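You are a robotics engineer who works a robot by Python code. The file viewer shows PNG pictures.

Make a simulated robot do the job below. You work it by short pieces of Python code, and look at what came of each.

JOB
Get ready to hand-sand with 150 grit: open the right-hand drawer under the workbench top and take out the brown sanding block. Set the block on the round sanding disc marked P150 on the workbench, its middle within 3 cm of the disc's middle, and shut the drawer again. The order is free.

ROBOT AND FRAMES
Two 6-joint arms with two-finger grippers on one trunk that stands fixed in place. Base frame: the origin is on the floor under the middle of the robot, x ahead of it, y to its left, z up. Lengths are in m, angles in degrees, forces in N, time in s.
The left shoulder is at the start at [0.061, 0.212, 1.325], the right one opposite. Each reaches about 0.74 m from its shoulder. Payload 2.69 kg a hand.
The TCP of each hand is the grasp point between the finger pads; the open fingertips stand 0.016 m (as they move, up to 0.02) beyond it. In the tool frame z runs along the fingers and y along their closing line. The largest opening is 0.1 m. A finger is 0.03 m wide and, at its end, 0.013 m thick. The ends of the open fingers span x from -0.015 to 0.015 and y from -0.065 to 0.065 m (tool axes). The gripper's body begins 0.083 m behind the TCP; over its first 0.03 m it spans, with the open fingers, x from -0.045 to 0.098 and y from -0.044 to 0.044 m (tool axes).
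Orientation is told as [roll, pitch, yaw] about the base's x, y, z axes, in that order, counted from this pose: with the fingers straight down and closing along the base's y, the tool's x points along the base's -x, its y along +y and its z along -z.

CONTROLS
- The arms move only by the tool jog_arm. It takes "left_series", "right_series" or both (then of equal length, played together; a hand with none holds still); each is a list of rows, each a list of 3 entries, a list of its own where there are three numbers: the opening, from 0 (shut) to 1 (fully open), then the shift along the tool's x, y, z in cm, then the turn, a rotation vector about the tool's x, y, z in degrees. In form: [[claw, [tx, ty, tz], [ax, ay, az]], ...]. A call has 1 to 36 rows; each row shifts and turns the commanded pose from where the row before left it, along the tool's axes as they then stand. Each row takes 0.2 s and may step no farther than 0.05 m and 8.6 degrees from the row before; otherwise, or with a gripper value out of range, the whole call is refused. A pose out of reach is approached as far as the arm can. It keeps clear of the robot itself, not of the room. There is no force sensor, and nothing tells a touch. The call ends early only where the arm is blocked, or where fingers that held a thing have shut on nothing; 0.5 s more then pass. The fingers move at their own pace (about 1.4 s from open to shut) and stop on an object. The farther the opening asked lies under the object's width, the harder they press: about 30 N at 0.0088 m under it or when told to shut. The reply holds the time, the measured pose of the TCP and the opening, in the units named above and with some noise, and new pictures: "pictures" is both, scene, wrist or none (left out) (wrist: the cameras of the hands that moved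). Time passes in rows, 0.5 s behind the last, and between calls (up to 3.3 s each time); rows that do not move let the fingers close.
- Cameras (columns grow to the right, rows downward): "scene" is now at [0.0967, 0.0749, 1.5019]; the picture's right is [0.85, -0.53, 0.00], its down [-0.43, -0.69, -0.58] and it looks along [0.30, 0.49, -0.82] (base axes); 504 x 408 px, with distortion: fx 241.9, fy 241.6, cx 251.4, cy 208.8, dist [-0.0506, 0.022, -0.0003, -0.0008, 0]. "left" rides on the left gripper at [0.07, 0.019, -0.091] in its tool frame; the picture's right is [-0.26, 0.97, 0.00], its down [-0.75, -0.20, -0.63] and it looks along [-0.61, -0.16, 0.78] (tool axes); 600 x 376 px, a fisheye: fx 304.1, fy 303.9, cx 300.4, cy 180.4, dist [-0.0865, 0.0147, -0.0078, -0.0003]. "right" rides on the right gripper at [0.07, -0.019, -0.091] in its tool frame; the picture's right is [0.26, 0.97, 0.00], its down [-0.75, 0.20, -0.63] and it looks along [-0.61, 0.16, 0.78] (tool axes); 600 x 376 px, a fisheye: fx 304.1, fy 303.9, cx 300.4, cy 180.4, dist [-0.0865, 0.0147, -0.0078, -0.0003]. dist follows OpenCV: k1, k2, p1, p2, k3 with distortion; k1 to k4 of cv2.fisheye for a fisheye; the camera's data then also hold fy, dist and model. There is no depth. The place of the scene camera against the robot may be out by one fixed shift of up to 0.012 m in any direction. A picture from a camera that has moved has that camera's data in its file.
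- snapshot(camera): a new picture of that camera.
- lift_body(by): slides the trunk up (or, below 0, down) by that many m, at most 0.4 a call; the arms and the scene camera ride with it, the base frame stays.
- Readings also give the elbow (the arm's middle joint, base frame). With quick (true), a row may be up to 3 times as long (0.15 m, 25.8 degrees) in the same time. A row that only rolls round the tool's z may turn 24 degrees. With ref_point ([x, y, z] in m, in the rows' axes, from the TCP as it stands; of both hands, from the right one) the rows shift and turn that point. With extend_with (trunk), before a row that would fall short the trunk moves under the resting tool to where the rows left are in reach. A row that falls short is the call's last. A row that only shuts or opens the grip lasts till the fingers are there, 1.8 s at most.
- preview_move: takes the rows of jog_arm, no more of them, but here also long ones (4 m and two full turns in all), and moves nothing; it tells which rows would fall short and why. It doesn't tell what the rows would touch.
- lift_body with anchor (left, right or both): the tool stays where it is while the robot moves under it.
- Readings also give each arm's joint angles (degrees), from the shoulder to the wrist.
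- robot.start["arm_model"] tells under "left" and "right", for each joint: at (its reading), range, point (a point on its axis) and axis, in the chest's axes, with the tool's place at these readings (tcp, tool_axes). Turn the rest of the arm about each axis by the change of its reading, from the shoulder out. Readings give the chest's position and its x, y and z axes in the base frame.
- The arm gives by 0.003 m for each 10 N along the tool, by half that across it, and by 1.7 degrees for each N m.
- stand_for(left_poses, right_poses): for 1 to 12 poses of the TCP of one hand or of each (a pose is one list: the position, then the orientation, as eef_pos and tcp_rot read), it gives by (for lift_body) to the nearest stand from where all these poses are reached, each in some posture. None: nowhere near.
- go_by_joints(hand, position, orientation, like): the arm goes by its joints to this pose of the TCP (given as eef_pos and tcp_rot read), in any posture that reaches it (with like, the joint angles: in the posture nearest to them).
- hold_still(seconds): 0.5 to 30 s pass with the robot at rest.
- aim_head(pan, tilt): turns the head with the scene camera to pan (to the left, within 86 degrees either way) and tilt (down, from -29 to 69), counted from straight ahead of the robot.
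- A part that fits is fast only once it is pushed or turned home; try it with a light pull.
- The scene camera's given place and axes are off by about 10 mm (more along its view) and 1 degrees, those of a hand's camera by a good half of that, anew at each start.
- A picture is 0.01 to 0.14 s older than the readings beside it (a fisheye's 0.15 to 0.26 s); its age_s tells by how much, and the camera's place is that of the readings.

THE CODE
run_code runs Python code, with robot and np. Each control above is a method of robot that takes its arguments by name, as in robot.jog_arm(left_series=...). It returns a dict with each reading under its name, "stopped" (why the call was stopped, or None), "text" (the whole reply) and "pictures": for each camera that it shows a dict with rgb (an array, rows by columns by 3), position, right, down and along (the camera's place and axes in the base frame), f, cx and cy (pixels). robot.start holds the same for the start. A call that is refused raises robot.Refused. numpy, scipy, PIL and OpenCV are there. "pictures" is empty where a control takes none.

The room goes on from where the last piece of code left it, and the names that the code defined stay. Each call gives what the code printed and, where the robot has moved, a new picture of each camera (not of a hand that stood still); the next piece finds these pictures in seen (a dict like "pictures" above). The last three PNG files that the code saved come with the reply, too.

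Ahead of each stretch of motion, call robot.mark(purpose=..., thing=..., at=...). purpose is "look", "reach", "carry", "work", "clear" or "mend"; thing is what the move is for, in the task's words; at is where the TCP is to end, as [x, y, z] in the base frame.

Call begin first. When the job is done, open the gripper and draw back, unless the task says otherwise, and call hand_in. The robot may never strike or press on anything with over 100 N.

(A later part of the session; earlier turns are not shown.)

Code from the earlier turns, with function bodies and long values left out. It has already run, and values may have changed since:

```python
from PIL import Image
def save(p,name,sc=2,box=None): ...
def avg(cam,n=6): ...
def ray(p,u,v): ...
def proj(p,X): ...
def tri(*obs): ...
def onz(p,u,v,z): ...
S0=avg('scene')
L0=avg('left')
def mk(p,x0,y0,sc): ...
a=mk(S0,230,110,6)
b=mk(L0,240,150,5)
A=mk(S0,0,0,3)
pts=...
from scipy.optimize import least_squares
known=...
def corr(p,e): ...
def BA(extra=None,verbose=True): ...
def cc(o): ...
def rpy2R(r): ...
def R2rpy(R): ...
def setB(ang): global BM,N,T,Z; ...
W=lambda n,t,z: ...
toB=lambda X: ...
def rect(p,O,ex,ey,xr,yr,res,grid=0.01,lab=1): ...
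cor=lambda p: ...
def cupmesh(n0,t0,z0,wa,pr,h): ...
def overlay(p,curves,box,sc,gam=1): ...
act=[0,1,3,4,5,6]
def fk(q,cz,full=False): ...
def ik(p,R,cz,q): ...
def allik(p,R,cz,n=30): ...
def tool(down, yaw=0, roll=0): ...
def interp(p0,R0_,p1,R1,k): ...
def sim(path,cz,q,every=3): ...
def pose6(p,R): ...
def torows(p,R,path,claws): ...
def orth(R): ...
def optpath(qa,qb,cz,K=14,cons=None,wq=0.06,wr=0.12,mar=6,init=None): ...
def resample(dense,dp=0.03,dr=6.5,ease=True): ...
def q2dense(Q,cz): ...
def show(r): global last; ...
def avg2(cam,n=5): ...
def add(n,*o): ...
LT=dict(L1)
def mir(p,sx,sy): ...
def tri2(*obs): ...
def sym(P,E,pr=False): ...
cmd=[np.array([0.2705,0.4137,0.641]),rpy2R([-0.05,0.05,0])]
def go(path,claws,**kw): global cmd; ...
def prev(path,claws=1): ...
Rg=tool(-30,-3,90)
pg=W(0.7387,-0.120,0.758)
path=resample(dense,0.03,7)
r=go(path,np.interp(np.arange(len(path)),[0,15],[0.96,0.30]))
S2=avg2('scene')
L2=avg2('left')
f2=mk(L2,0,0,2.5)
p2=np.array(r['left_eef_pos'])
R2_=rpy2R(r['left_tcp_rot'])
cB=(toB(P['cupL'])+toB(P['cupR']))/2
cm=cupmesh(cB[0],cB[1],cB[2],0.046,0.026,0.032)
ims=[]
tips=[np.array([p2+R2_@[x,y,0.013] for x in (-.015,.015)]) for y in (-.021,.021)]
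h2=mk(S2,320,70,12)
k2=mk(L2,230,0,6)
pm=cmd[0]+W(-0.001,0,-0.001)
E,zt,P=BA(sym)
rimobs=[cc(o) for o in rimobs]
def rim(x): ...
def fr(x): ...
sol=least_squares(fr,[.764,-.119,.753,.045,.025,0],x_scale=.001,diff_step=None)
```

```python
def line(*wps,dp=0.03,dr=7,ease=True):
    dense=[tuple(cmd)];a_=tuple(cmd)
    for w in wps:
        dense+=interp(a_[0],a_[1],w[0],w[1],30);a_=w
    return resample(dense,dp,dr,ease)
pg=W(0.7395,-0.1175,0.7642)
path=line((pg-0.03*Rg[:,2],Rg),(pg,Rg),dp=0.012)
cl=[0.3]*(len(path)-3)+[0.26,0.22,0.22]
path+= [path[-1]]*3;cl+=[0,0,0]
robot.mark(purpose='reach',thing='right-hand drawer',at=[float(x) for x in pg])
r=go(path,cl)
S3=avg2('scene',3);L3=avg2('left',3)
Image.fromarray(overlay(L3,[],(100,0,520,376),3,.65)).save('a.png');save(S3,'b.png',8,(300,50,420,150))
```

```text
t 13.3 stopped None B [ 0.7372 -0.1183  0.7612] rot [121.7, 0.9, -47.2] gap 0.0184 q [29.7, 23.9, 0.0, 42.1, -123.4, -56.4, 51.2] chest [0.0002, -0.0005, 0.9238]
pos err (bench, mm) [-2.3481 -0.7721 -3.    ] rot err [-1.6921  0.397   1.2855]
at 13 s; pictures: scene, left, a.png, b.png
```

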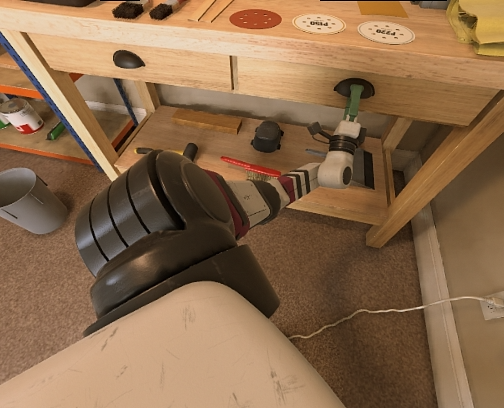

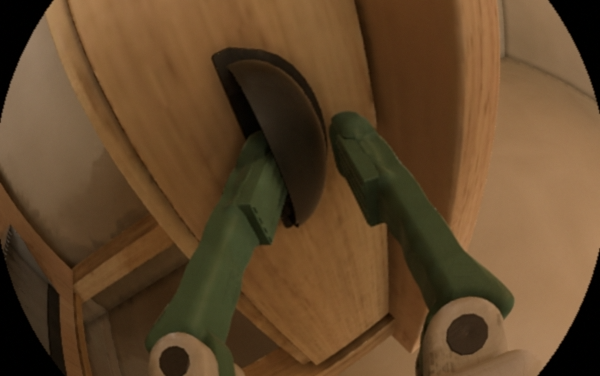

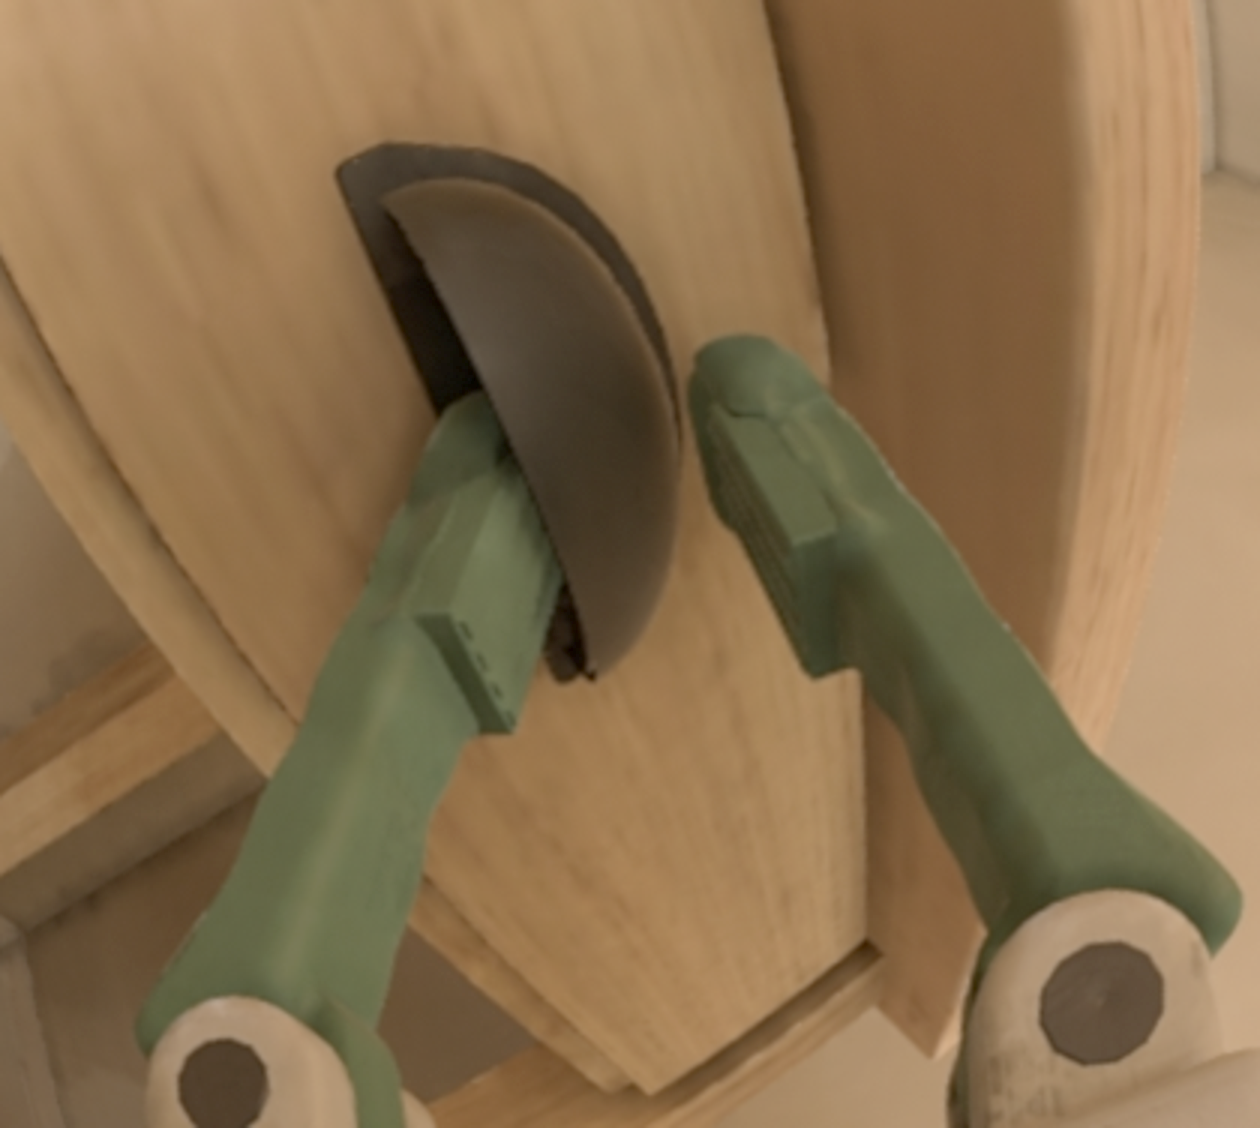

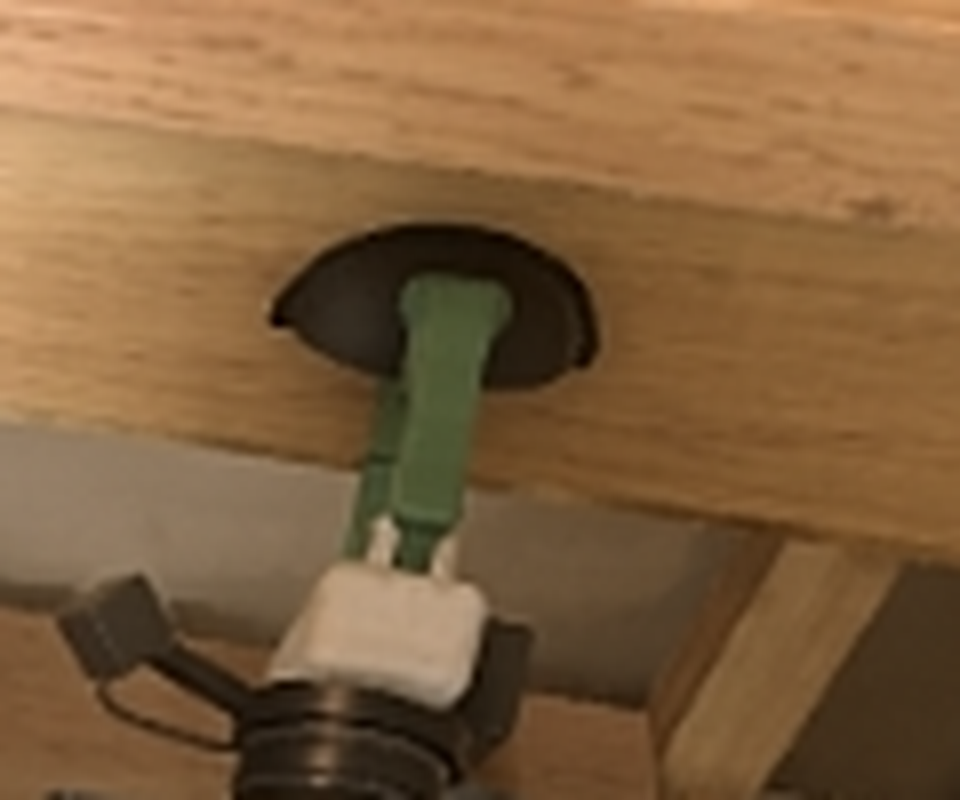

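```python
ds=np.cumsum([.003,.006,.01,.014]+[.018]*9+[.015,.011,.006,.003]);print(ds[-1])
path=[(pg-N*d-Z*0.001,Rg) for d in ds]
r=prev(path,0)
if 'every row' in r['text']:
    robot.mark(purpose='work',thing='right-hand drawer',at=[float(x) for x in path[-1][0]])
    r=go(path,0)
    S4=avg2('scene',4);save(S4,'a.png',5,(200,0,504,260))
```

```text
0.22999999999999998
17 every row is in reach
t 17.0 stopped None B [ 0.5118 -0.1184  0.76  ] rot [119.8, 0.6, -48.1] gap 0.0116 q [-4.3, -4.4, 0.0, 95.8, -135.2, -47.1, 28.5] chest [0.0025, 0.0008, 0.9236]
pos err (bench, mm) [ 2.2961 -0.9224 -3.2   ] rot err [ 0.2005 -0.2124  0.57  ]
at 17 s; pictures: scene, left, a.png
```

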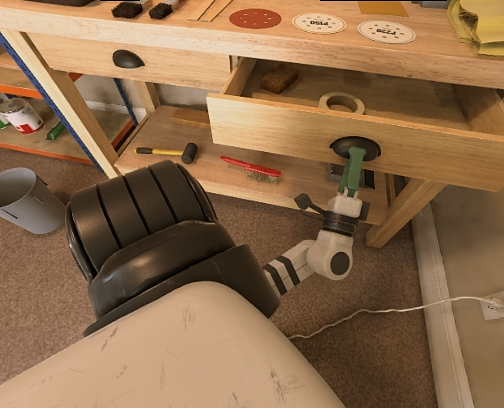

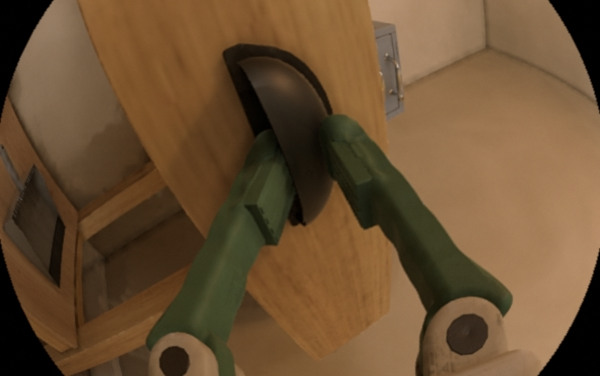

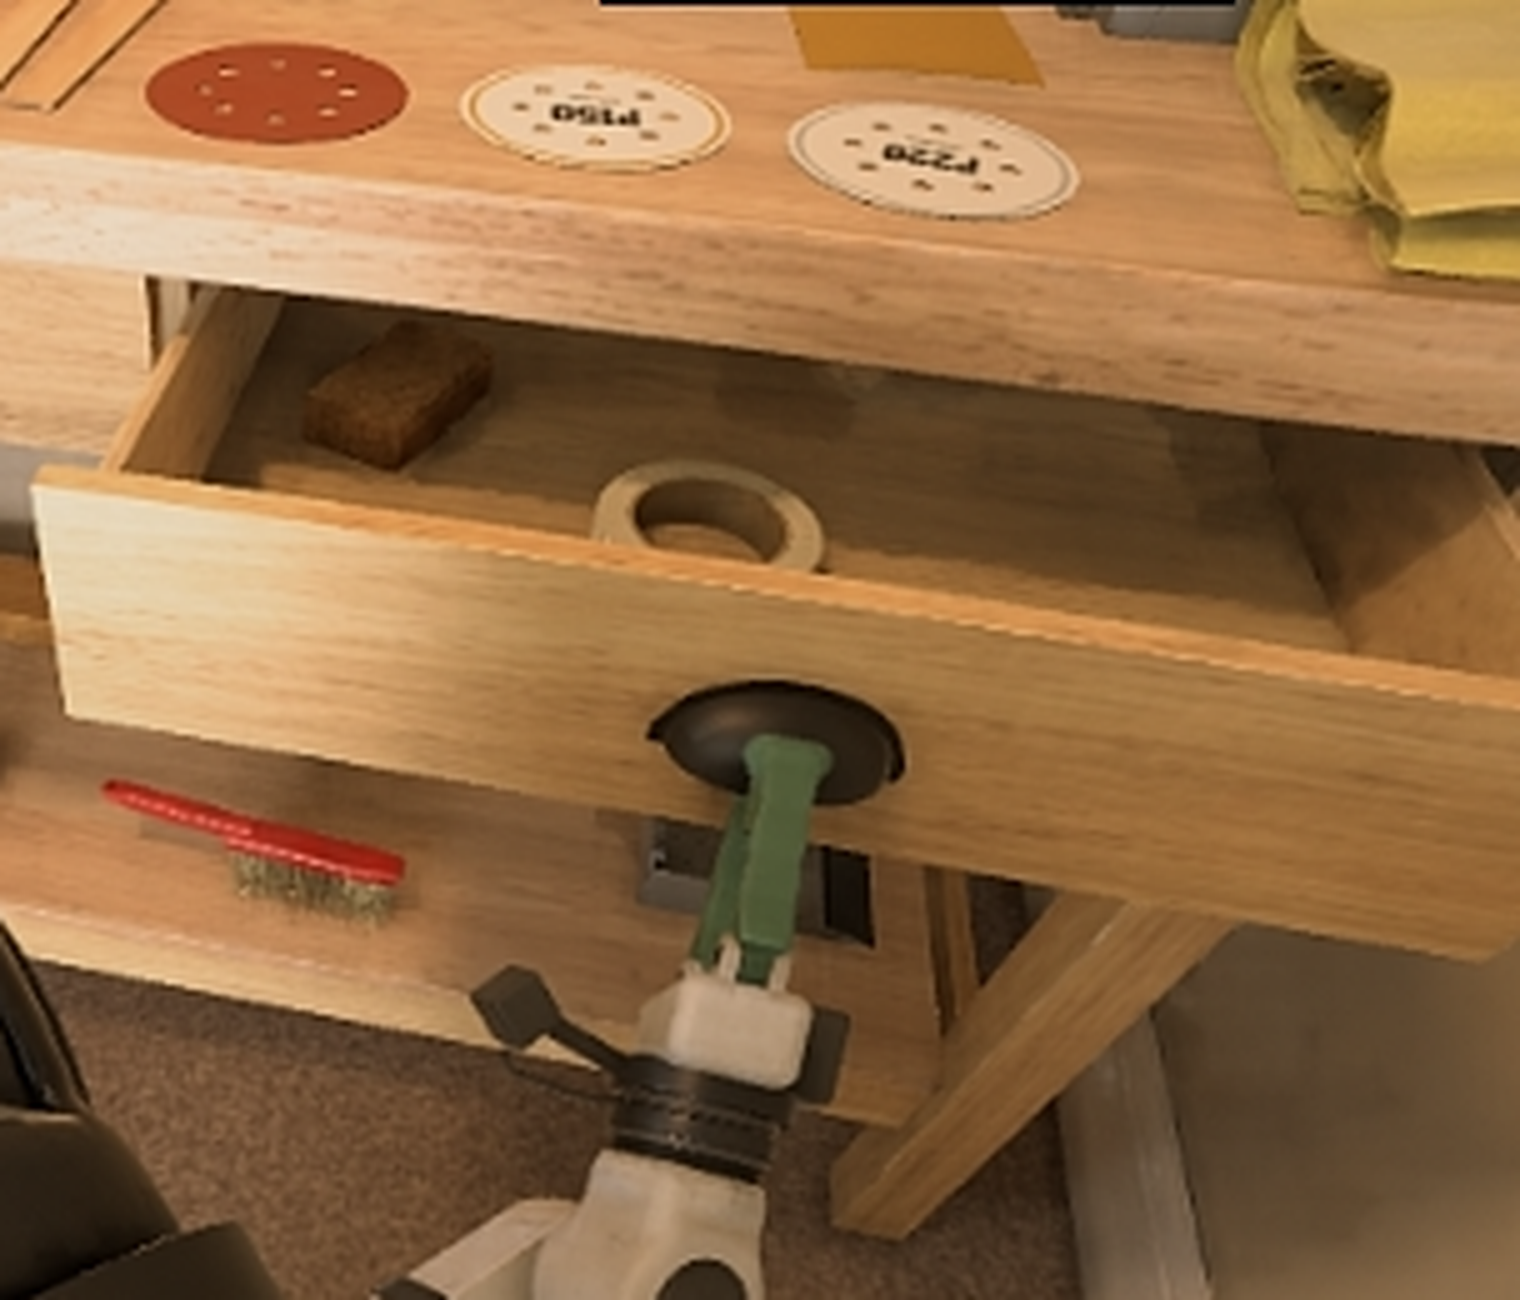

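```python
Image.fromarray(overlay(S4,[],(240,50,320,110),16,.6)).save('a.png')
m4=mk(S4,200,0,5)
def onp(o,axis,val):
    p,u,v=cc(o);d=toB(ray(p,u,v));c0=toB(p['position']);return c0+d*(val-c0[axis])/d[axis]
nf=0.767-0.226
for k,o in dict(TL=(33,485),BL=(68,715),BR=(1482,961),cupL=(646,738),cupR=(903,782),topmid=(800,592)).items(): print(k,onp(m4(*o),0,nf))
zf=onp(m4(33,485),0,nf)[2]
print('front back edge',onp(m4(43,466),2,zf))
for z in (0.805,0.815): print('side top',z,[onp(m4(*o),2,z) for o in [(118,470),(190,335),(1470,447),(1520,540)]])
for z in (0.715,0.725,0.735):
    print('z',z,'floor/side',[onp(m4(*o),2,z) for o in [(203,480),(285,298),(1350,652),(1262,430)]])
    print('  block',[onp(m4(*o),2,z) for o in [(305,440),(398,471),(492,385)]])
```

```text
TL [0.541  0.1939 0.824 ]
BL [0.541  0.1948 0.7051]
BR [ 0.541  -0.4306  0.7089]
cupL [ 0.541  -0.0681  0.7487]
cupR [ 0.541  -0.1743  0.7493]
topmid [ 0.541  -0.1038  0.8275]
front back edge [0.5549 0.1947 0.824 ]
side top 0.805 [array([0.5896, 0.1755, 0.805 ]), array([0.7121, 0.1775, 0.805 ]), array([ 0.7669, -0.4155,  0.805 ]), array([ 0.6922, -0.4132,  0.805 ])]
side top 0.815 [array([0.5737, 0.1695, 0.815 ]), array([0.692 , 0.1715, 0.815 ]), array([ 0.7449, -0.4013,  0.815 ]), array([ 0.6728, -0.3991,  0.815 ])]
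z 0.715 floor/side [array([0.7344, 0.1802, 0.715 ]), array([0.9568, 0.1845, 0.715 ]), array([ 0.7384, -0.4223,  0.715 ]), array([ 0.954 , -0.4253,  0.715 ])]
  block [array([0.789 , 0.1337, 0.715 ]), array([0.7706, 0.0756, 0.715 ]), array([0.8793, 0.0361, 0.715 ])]
z 0.725 floor/side [array([0.7184, 0.1755, 0.725 ]), array([0.935 , 0.1796, 0.725 ]), array([ 0.7223, -0.4113,  0.725 ]), array([ 0.9324, -0.4142,  0.725 ])]
  block [array([0.7717, 0.1302, 0.725 ]), array([0.7537, 0.0736, 0.725 ]), array([0.8596, 0.0351, 0.725 ])]
z 0.735 floor/side [array([0.7025, 0.1708, 0.735 ]), array([0.9133, 0.1748, 0.735 ]), array([ 0.7063, -0.4003,  0.735 ]), array([ 0.9107, -0.4032,  0.735 ])]
  block [array([0.7543, 0.1267, 0.735 ]), array([0.7368, 0.0716, 0.735 ]), array([0.8398, 0.0342, 0.735 ])]
at 17 s; pictures: a.png
```

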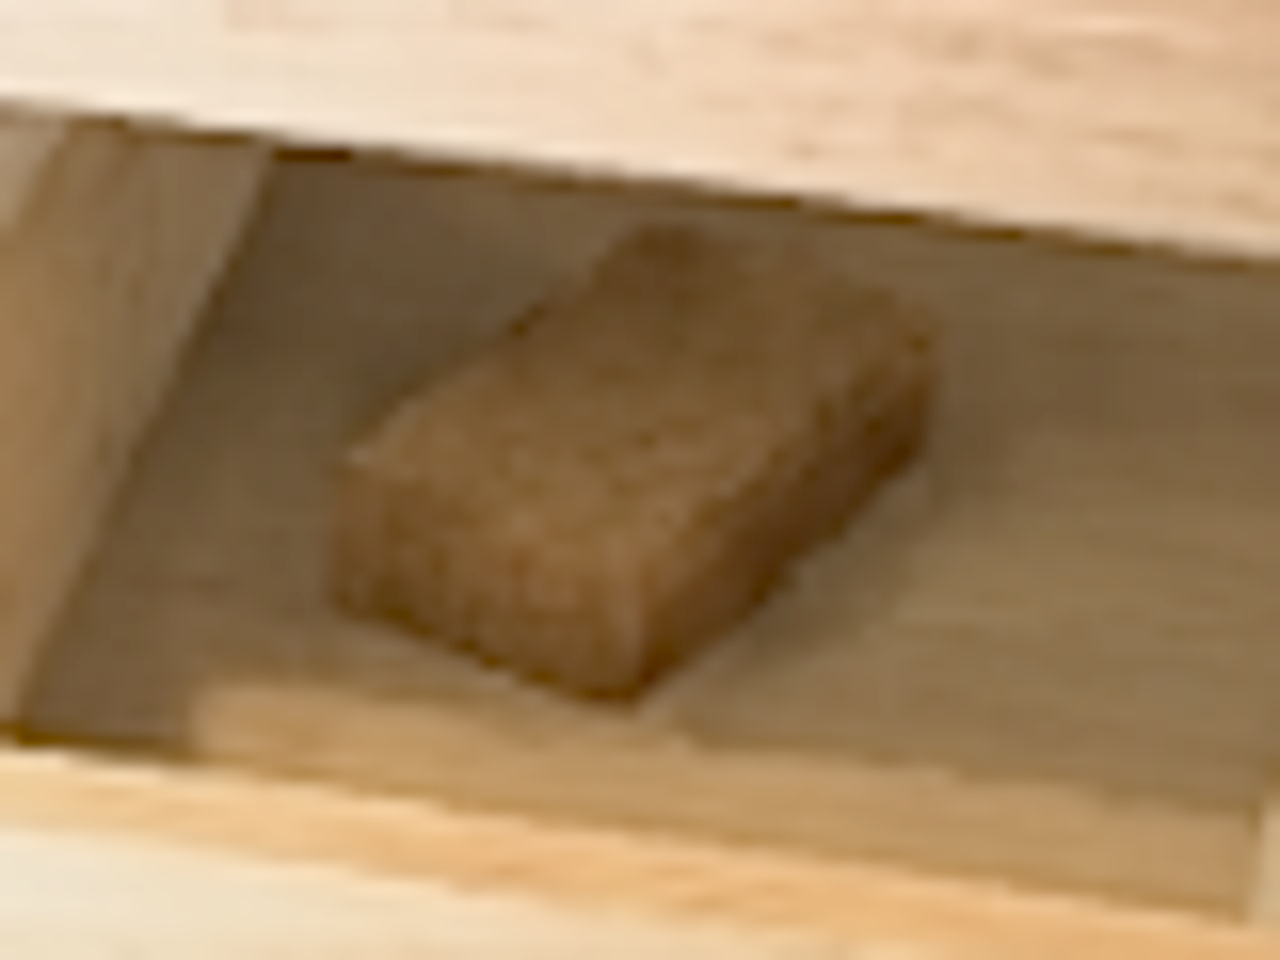

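```python
pc=cmd[0].copy()
import re
for h in (0,0.08,0.14,0.19,0.23):
    for dn,yaw in [(-30,-3),(-30,-15),(-30,-30),(-45,-3),(-45,-15),(-15,-15),(-15,-30)]:
        Rn=tool(dn,yaw,90)
        path=[(pc-Z*h,Rn)]+[(pc-Z*h-N*d,Rn) for d in np.arange(0.02,0.21,0.02)]
        r=robot.preview_move(left_series=torows(cmd[0],cmd[1],path,0))
        m=re.search(r'\(row (\d+): ([^;]*)',r['text'])
        print(h,dn,yaw,(round((int(m.group(1))-2)*0.02,2),m.group(2)) if m else 'ok')
```

```text
0 -30 -3 (0.02, "the arm would meet the robot's body")
0 -30 -15 (0.06, "the arm would meet the robot's body")
0 -30 -30 (0.06, 'joint 4 at its end (1 is at the shoulder)')
0 -45 -3 (0.08, "the arm would meet the robot's body")
0 -45 -15 (0.08, 'joint 4 at its end (1 is at the shoulder)')
0 -15 -15 (0.0, "the arm would meet the robot's body")
0 -15 -30 (0.08, "the arm can't take that pose from this posture")
0.08 -30 -3 (0.06, "the arm would meet the robot's body")
0.08 -30 -15 (0.08, 'joint 4 at its end (1 is at the shoulder)')
0.08 -30 -30 (0.04, 'joint 4 at its end (1 is at the shoulder)')
0.08 -45 -3 (0.1, 'joint 4 at its end (1 is at the shoulder)')
0.08 -45 -15 (0.08, 'joint 4 at its end (1 is at the shoulder)')
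0.08 -15 -15 (0.04, "the arm would meet the robot's body")
0.08 -15 -30 (0.06, 'joint 4 at its end (1 is at the shoulder)')
0.14 -30 -3 (0.08, "the arm would meet the robot's body")
0.14 -30 -15 (0.1, 'joint 4 at its end (1 is at the shoulder)')
0.14 -30 -30 (0.04, 'joint 4 at its end (1 is at the shoulder)')
0.14 -45 -3 (0.14, "the arm would meet the robot's body")
0.14 -45 -15 (0.1, 'joint 4 at its end (1 is at the shoulder)')
0.14 -15 -15 (0.06, "the arm would meet the robot's body")
0.14 -15 -30 (0.06, 'joint 4 at its end (1 is at the shoulder)')
0.19 -30 -3 (0.1, "the arm would meet the robot's body")
0.19 -30 -15 (0.12, 'joint 4 at its end (1 is at the shoulder)')
0.19 -30 -30 (0.04, 'joint 4 at its end (1 is at the shoulder)')
0.19 -45 -3 (-0.02, 'joint 3 at its end (1 is at the shoulder)')
0.19 -45 -15 (-0.02, 'the arm is stretched')
0.19 -15 -15 (0.08, "the arm would meet the robot's body")
0.19 -15 -30 (0.04, 'joint 4 at its end (1 is at the shoulder)')
0.23 -30 -3 (-0.02, 'joint 3 at its end (1 is at the shoulder)')
0.23 -30 -15 (-0.02, 'the arm is stretched')
0.23 -30 -30 (-0.02, 'the arm is stretched')
0.23 -45 -3 (-0.02, 'joint 3 at its end (1 is at the shoulder)')
0.23 -45 -15 (-0.02, 'joint 3 at its end (1 is at the shoulder)')
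0.23 -15 -15 (0.1, "the arm would meet the robot's body")
0.23 -15 -30 (0.04, 'joint 4 at its end (1 is at the shoulder)')
at 17 s; pictures: scene
```

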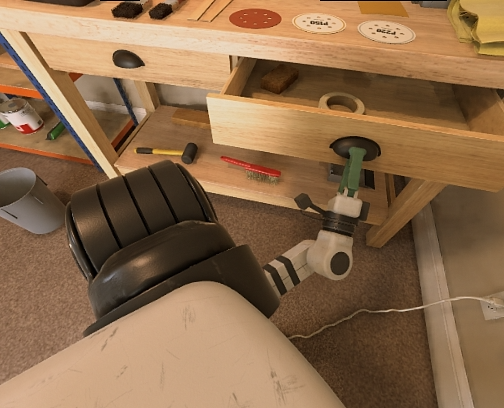

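```python
qc=np.array(last['left_joint angles'])
for h in (0.16,0.18,0.2):
    for dn,yaw in [(-30,-8),(-30,-13),(-36,-8),(-36,-12),(-25,-14)]:
      out=[]
      for D in (0.10,0.11,0.12,0.13):
        Rn=tool(dn,yaw,90);pe=pc-N*D
        path=[(pc,Rg)]+interp(pc,Rg,pe,Rn,5)+[(pe+W(-0.005,0,-0.004),Rn),(pe+W(-0.012,0.035,-0.004),tool(dn-3,yaw+10,90)),(pe+W(-0.02,0.07,0.0),tool(dn-5,yaw+20,90))]
        r=robot.preview_move(left_series=torows(cmd[0]+Z*h,cmd[1],path,0))
        m=re.search(r'\(row (\d+): ([^;]*)',r['text'])
        out.append((D,int(m.group(1)),m.group(2)[:18]) if m else (D,'ok'))
      print(h,dn,yaw,out)
for czz in (1.11,1.16,1.21):
    for name,p,R in [('grasp',W(0.695,0.087,0.742),tool(50,-19,0)),('lift',W(0.63,0.09,0.93),tool(50,-19,0)),('place',W(0.80,0.007,0.903),tool(50,-12,0)),('shut',W(0.75,0.05,0.77),tool(20,0,0))]:
        for q in allik(p,R,czz,15):
            J=fk(q,czz,True)[2];print(czz,name,q[act],'elbow',toB(J[3]).round(3),'wrist',toB(J[5]).round(3))
```

```text
0.16 -30 -8 [(0.1, 'ok'), (0.11, 6, 'the arm would meet'), (0.12, 6, 'the arm would meet'), (0.13, 6, 'the arm would meet')]
0.16 -30 -13 [(0.1, 'ok'), (0.11, 9, 'the arm would meet'), (0.12, 6, 'the arm would meet'), (0.13, 6, 'the arm would meet')]
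0.16 -36 -8 [(0.1, 'ok'), (0.11, 'ok'), (0.12, 'ok'), (0.13, 6, 'the arm would meet')]
0.16 -36 -12 [(0.1, 'ok'), (0.11, 'ok'), (0.12, 'ok'), (0.13, 'ok')]
0.16 -25 -14 [(0.1, 7, 'the arm would meet'), (0.11, 6, 'the arm would meet'), (0.12, 6, 'the arm would meet'), (0.13, 5, 'the arm would meet')]
0.18 -30 -8 [(0.1, 'ok'), (0.11, 'ok'), (0.12, 6, 'the arm would meet'), (0.13, 6, 'the arm would meet')]
0.18 -30 -13 [(0.1, 'ok'), (0.11, 'ok'), (0.12, 'ok'), (0.13, 6, 'the arm would meet')]
0.18 -36 -8 [(0.1, 'ok'), (0.11, 'ok'), (0.12, 'ok'), (0.13, 'ok')]
0.18 -36 -12 [(0.1, 'ok'), (0.11, 'ok'), (0.12, 'ok'), (0.13, 'ok')]
0.18 -25 -14 [(0.1, 'ok'), (0.11, 8, 'the arm would meet'), (0.12, 6, 'the arm would meet'), (0.13, 6, 'the arm would meet')]
0.2 -30 -8 [(0.1, 'ok'), (0.11, 'ok'), (0.12, 'ok'), (0.13, 'ok')]
0.2 -30 -13 [(0.1, 'ok'), (0.11, 'ok'), (0.12, 'ok'), (0.13, 'ok')]
0.2 -36 -8 [(0.1, 8, 'joint 5 at its end'), (0.11, 8, 'joint 5 at its end'), (0.12, 8, 'joint 5 at its end'), (0.13, 8, 'joint 5 at its end')]
0.2 -36 -12 [(0.1, 9, 'joint 5 at its end'), (0.11, 9, 'joint 5 at its end'), (0.12, 9, 'joint 5 at its end'), (0.13, 9, 'joint 5 at its end')]
0.2 -25 -14 [(0.1, 'ok'), (0.11, 'ok'), (0.12, 9, 'the arm would meet'), (0.13, 6, 'the arm would meet')]
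1.11 grasp [  -3.   60.   73. -128.   40. -165.] elbow [0.386 0.267 0.966] wrist [0.569 0.13  0.898]
1.11 grasp [ -4.  46.  91.  25. -52.  33.] elbow [0.351 0.242 0.91 ] wrist [0.57  0.13  0.899]
1.11 place [  35.   62.   56. -137.   65. -167.] elbow [0.473 0.164 1.03 ] wrist [0.671 0.035 1.066]
1.11 place [ 33.  49.  74.  27. -75.  29.] elbow [0.458 0.126 0.977] wrist [0.671 0.032 1.061]
1.11 shut [  7.  31.  65. -44. -33.  86.] elbow [0.347 0.16  0.87 ] wrist [0.559 0.053 0.841]
1.11 shut [   6.   45.   80.  164.   43. -111.] elbow [0.381 0.205 0.912] wrist [0.556 0.05  0.837]
1.16 grasp [ -1.  40.  80.  23. -44.  28.] elbow [0.345 0.217 0.94 ] wrist [0.573 0.13  0.902]
1.16 lift [ -30.  109.  106. -122.   30. -112.] elbow [0.407 0.284 1.243] wrist [0.503 0.133 1.086]
1.16 lift [-36.  93. 124.  26. -44.  86.] elbow [0.38  0.326 1.177] wrist [0.505 0.135 1.085]
1.16 place [  32.   57.   52. -139.   58. -168.] elbow [0.465 0.156 1.053] wrist [0.67  0.031 1.059]
1.16 place [ 30.  45.  69.  24. -68.  28.] elbow [0.446 0.122 1.006] wrist [0.67  0.035 1.058]
1.16 shut [ 10.  29.  47. -69. -24. 113.] elbow [0.352 0.142 0.918] wrist [0.554 0.048 0.838]
1.16 shut [   9.   39.   69.  153.   35. -105.] elbow [0.376 0.177 0.945] wrist [0.557 0.047 0.841]
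1.21 grasp [  3.  34.  66.  22. -35.  22.] elbow [0.342 0.185 0.974] wrist [0.569 0.128 0.898]
1.21 lift [-21.  65. 121.  26. -60.  58.] elbow [0.346 0.321 1.094] wrist [0.505 0.133 1.088]
1.21 lift [ -19.   86.  103. -129.   42. -129.] elbow [0.392 0.315 1.189] wrist [0.506 0.131 1.088]
1.21 place [  31.   53.   44. -140.   50. -171.] elbow [0.459 0.146 1.086] wrist [0.671 0.036 1.058]
1.21 place [ 30.  41.  61.  21. -59.  26.] elbow [0.438 0.108 1.043] wrist [0.671 0.032 1.063]
1.21 shut [  18.   31.   22. -111.  -22.  157.] elbow [0.383 0.118 0.987] wrist [0.558 0.052 0.84 ]
1.21 shut [ 14.  33.  53. 134.  27. -90.] elbow [0.376 0.14  0.985] wrist [0.555 0.049 0.838]
at 17 s; pictures: scene
```

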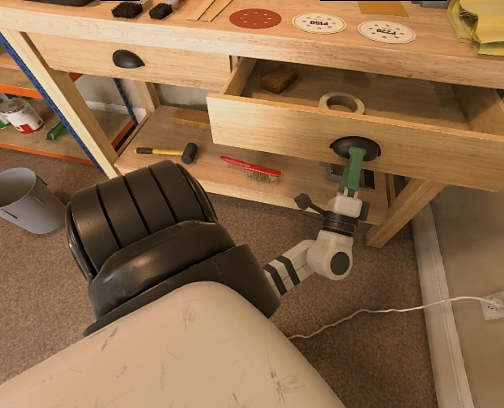

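```python
robot.mark(purpose='work',thing='right-hand drawer',at=[float(x) for x in pc-N*0.12])
r=robot.lift_body(by=0.18,anchor='left');show(r);print(r['text'])
S5=avg2('scene',4);save(S5,'a.png',5,(200,20,504,280))
print('bench back',toB(onz(*cc(A(1000,250)),zt)))
```

```text
t 20.4 stopped None B [ 0.51   -0.1186  0.7591] rot [120.1, 0.4, -48.0] gap 0.0113 q [9.8, -0.1, 0.0, 33.9, -142.4, -86.8, 60.9] chest [0.0026, 0.0002, 1.1027]
t: 20.4
left_eef_pos: [0.4455, 0.2752, 0.7591]
left_tcp_rot: [120.1, 0.4, -48.0]
left_finger_gap: 0.0113
left_joint angles: [9.8, -0.1, 0.0, 33.9, -142.4, -86.8, 60.9]
left_elbow: [0.1473, 0.21, 0.8237]
right_eef_pos: [0.5639, -0.2115, 0.7638]
right_tcp_rot: [0.0, 0.1, 0.0]
right_finger_gap: 0.0999
right_joint angles: [50.5, 5.1, 0.0, 55.3, 9.6, -103.5, 11.6]
right_elbow: [0.3195, -0.1996, 0.9432]
trunk travel left (down, up): [-0.661, 0.279]
chest position: [0.0026, 0.0002, 1.1027]
chest axes: [[1.0, -0.0002, -0.0021], [0.0002, 1.0, -0.0001], [0.0021, 0.0001, 1.0]]
head pan, tilt: [58.1, 54.8]
bench back [ 1.3294 -0.1134  0.8812]
at 20 s; pictures: scene, right, a.png
```

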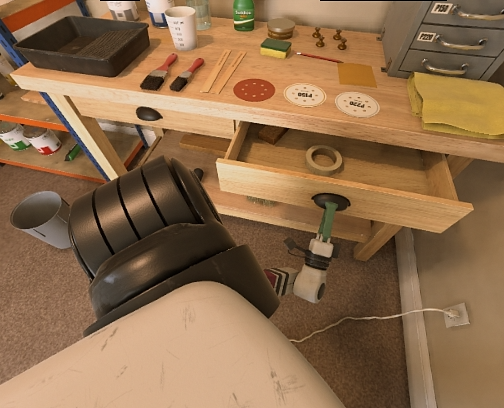

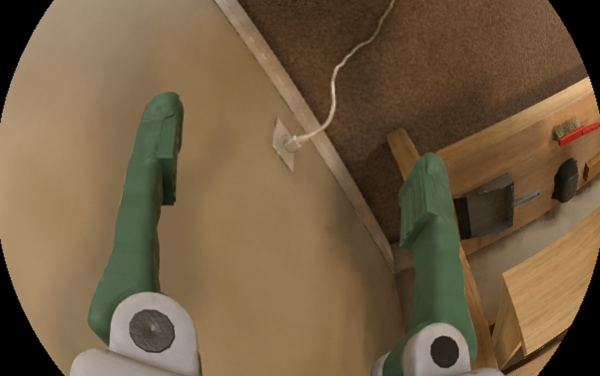

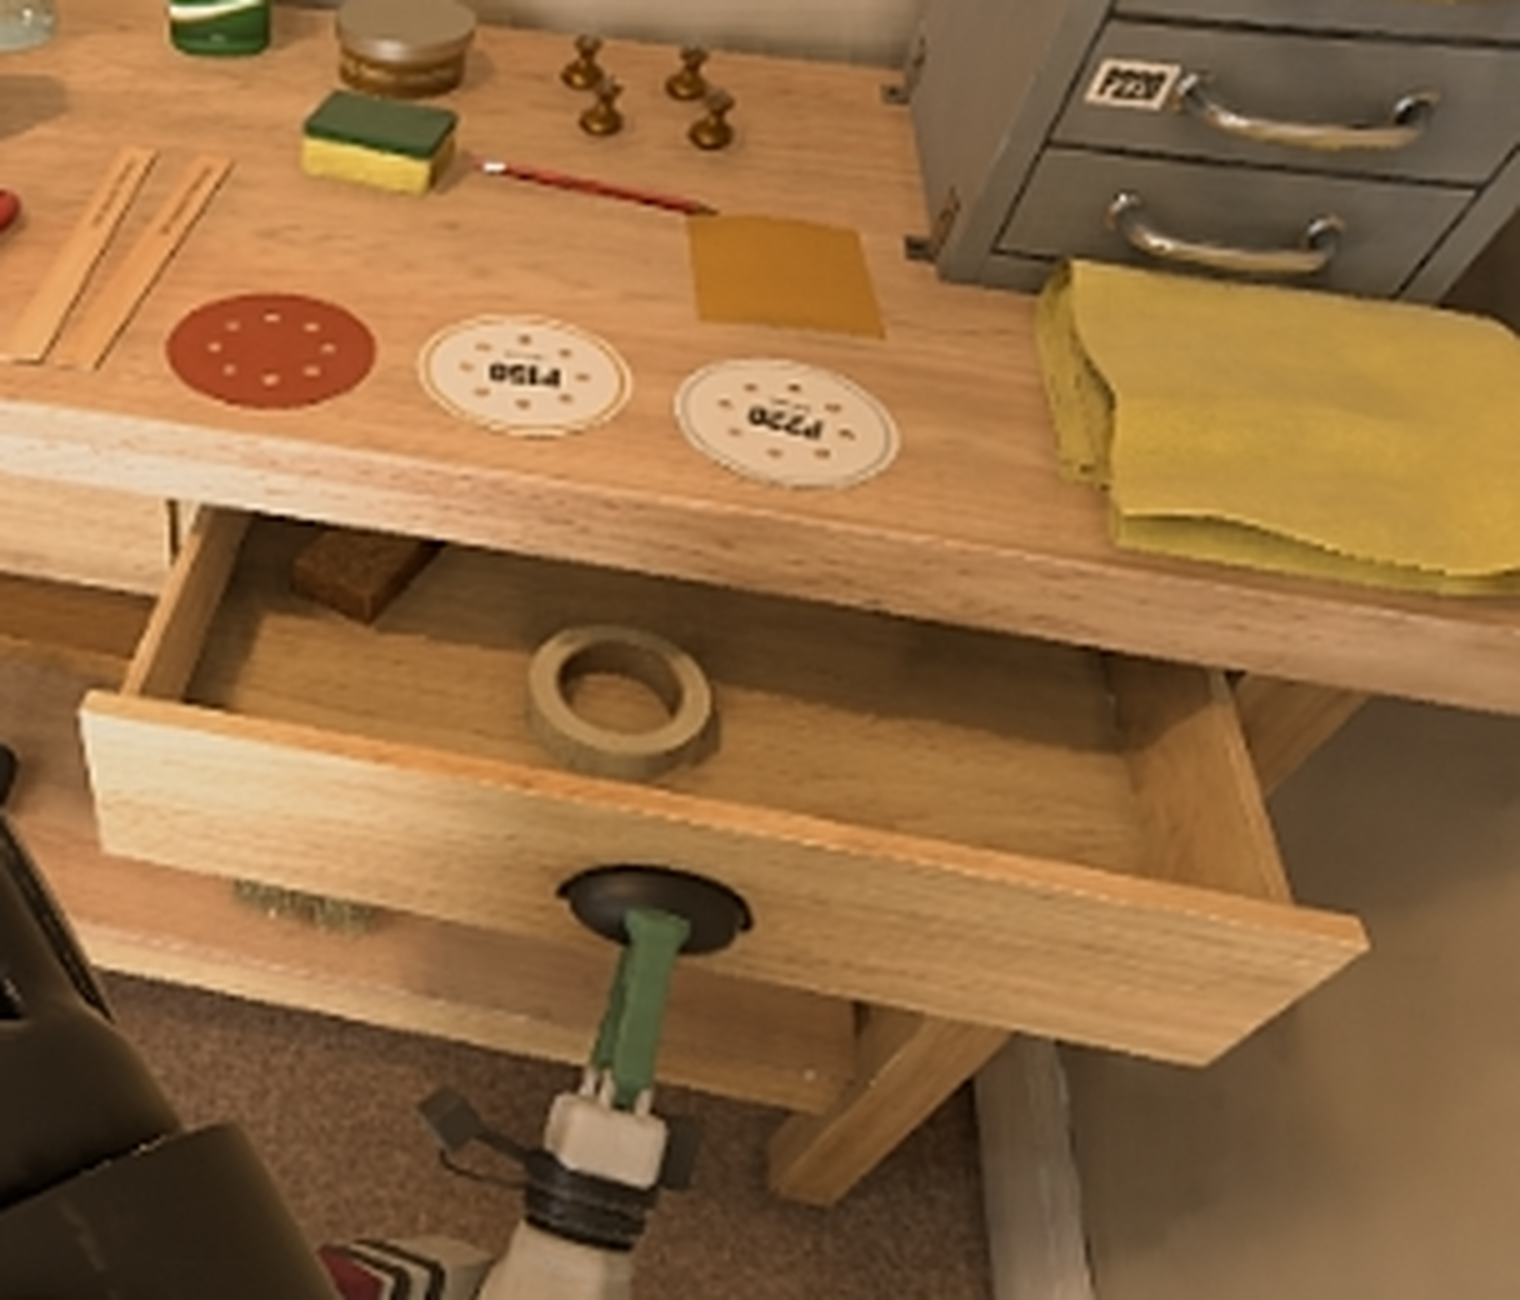

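```python
m5=mk(S5,200,20,5);z4=mk(S4,240,50,16)
for k,o in dict(blkFRb=(z4(635,707),m5(370,624)),blkFLb=(z4(332,607),m5(293,589)),blkFRt=(z4(632,560),m5(370,597)),TL=(m4(33,485),m5(80,711)),BL=(m4(68,715),m5(104,849)),BR=(m4(1482,961),m5(1207,1065))).items():
    X,e=tri(*[cc(q) for q in o]);print(k,toB(X),e)
cz=1.1027
cmd=[np.array(last['left_eef_pos'])+W(0,0,0.0015),rpy2R([120.0,0.3,-48.1])]
pc=cmd[0].copy()
R1_=tool(-33,-6,90);R2e=tool(-35,-8,90)
prev(line((pc-N*0.085,R1_),(pc-N*0.12,R2e),dp=0.015),0)
path=line((pc-N*0.085,R1_),dp=0.014)
r=prev(path,0)
if 'every row' in r['text']:
    r=go(path,0)
    S6=avg2('scene',4);save(S6,'a.png',5,(200,60,504,300))
```

```text
blkFRb [0.7454 0.073  0.7301] [array([-0.1, -0. ]), array([0.1, 0. ])]
blkFLb [0.7755 0.1322 0.723 ] [array([-0.1, -0. ]), array([0.1, 0. ])]
blkFRt [0.7346 0.074  0.7616] [array([ 0.1, -0. ]), array([-0.1,  0. ])]
TL [0.5322 0.1909 0.8295] [array([-0.5,  0. ]), array([ 0.4, -0. ])]
BL [0.5368 0.1931 0.7089] [array([-0.1,  0. ]), array([ 0.1, -0. ])]
BR [ 0.542  -0.4337  0.707 ] [array([0.7, 0.5]), array([-0.5, -0.4])]
11 every row is in reach
9 every row is in reach
t 22.5 stopped None B [ 0.4264 -0.1194  0.7596] rot [122.8, 0.3, -50.5] gap 0.0113 q [-0.7, -6.9, 0.0, 42.8, -152.6, -90.5, 60.4] chest [0.0031, 0.0003, 1.1018]
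pos err (bench, mm) [ 1.3515 -0.787  -1.    ] rot err [0.2018 0.4248 0.6321]
at 23 s; pictures: scene, left, a.png
```

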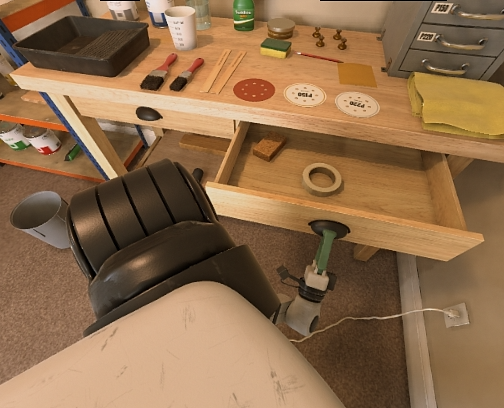

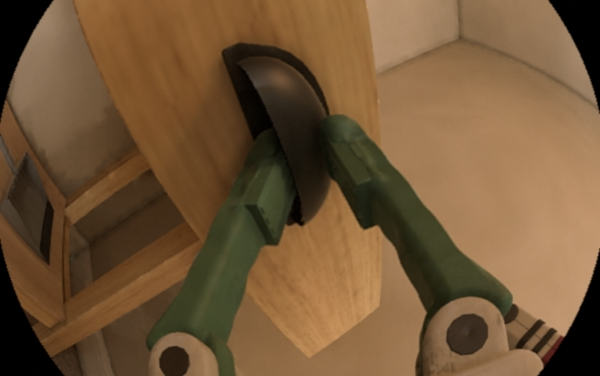

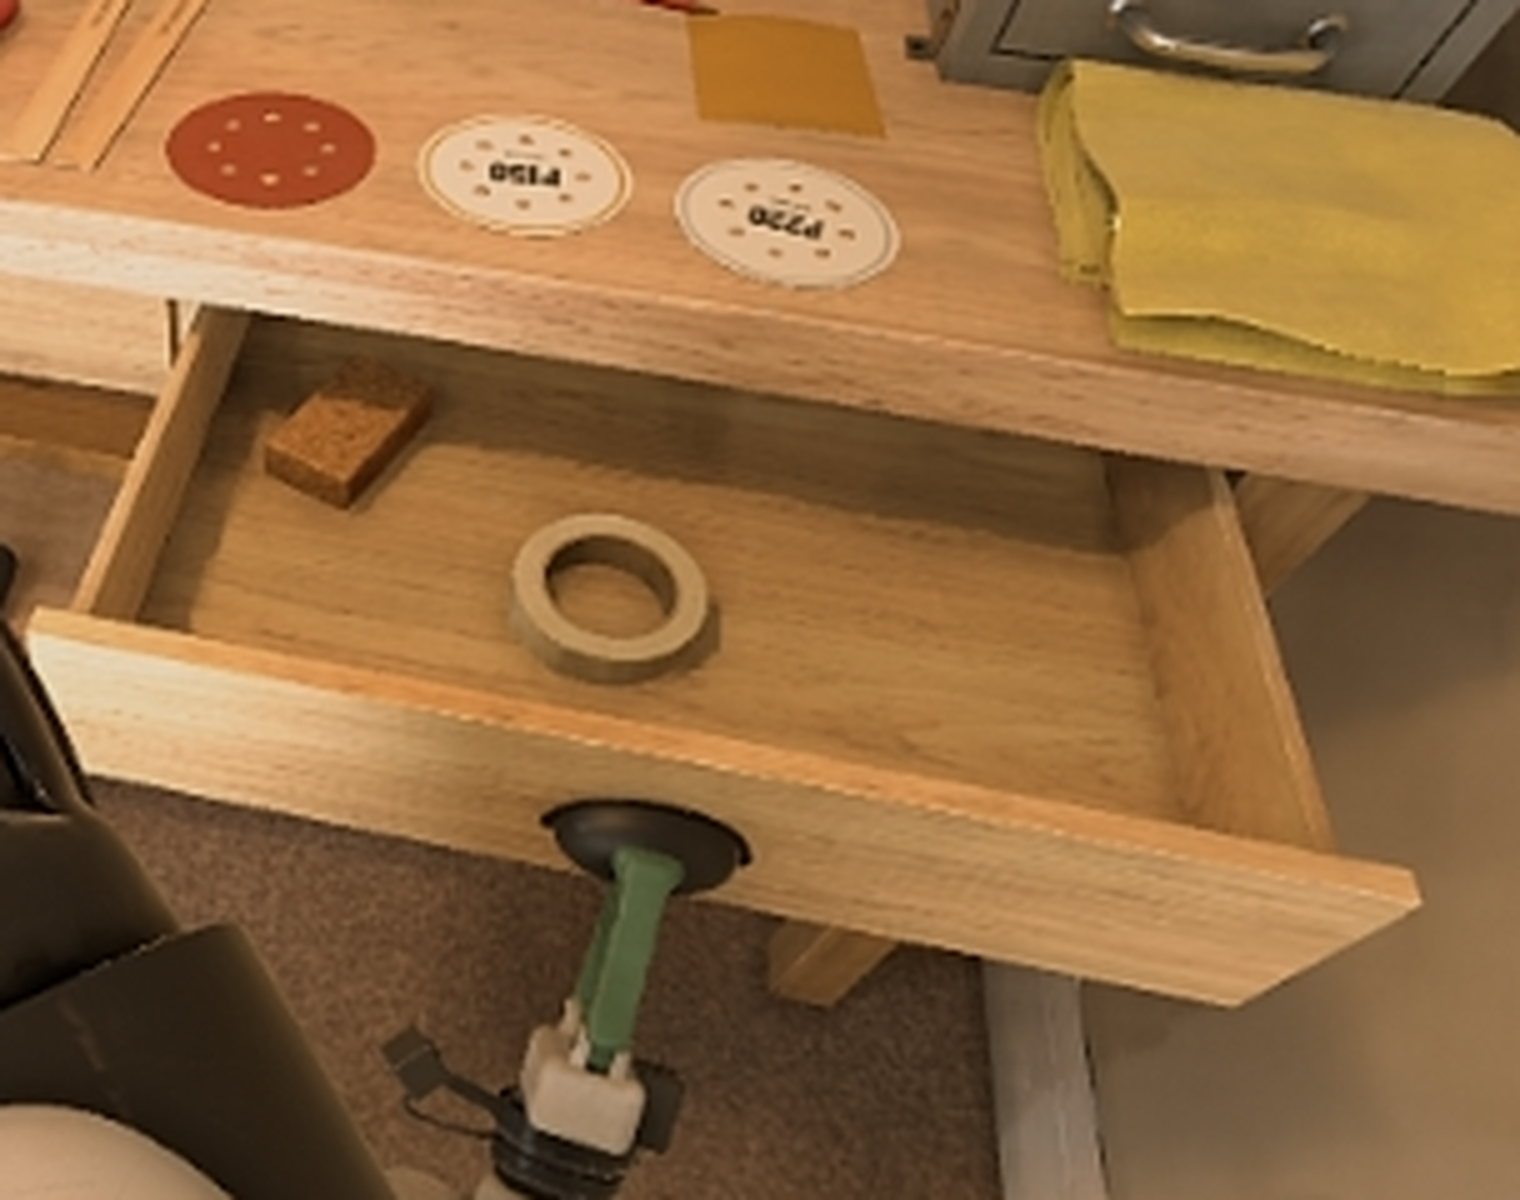

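```python
for D,Rn in [(0.103,tool(-34,-7,90)),(0.121,R2e)]:
    r=go(interp(cmd[0],cmd[1],pc-N*D,Rn,2),0)
    lag=toB(np.array(r['left_eef_pos'])-cmd[0])[0]
    if lag>0.004 or r['stopped'] or abs(r['left_finger_gap']-0.0113)>0.003: break
S7=avg2('scene',5);save(S7,'a.png',5,(180,60,504,300))
Image.fromarray(overlay(S7,[],(225,125,305,185),16,.8)).save('b.png')
```

```text
t 23.3 stopped None B [ 0.409  -0.1188  0.7585] rot [123.8, 0.4, -51.5] gap 0.0113 q [-2.3, -8.1, 0.0, 43.0, -155.1, -92.3, 61.0] chest [0.003, 0.0, 1.1019]
pos err (bench, mm) [ 1.9543 -0.1406 -2.1   ] rot err [0.2024 0.3579 0.7224]
t 24.2 stopped None B [ 0.3907 -0.118   0.7597] rot [125.0, 0.3, -52.6] gap 0.0107 q [-4.0, -9.2, 0.0, 43.1, -157.8, -94.3, 61.8] chest [0.0032, -0.0002, 1.1019]
pos err (bench, mm) [ 1.7081  0.6443 -0.9   ] rot err [0.0016 0.3194 0.5899]
at 24 s; pictures: scene, left, a.png, b.png
```

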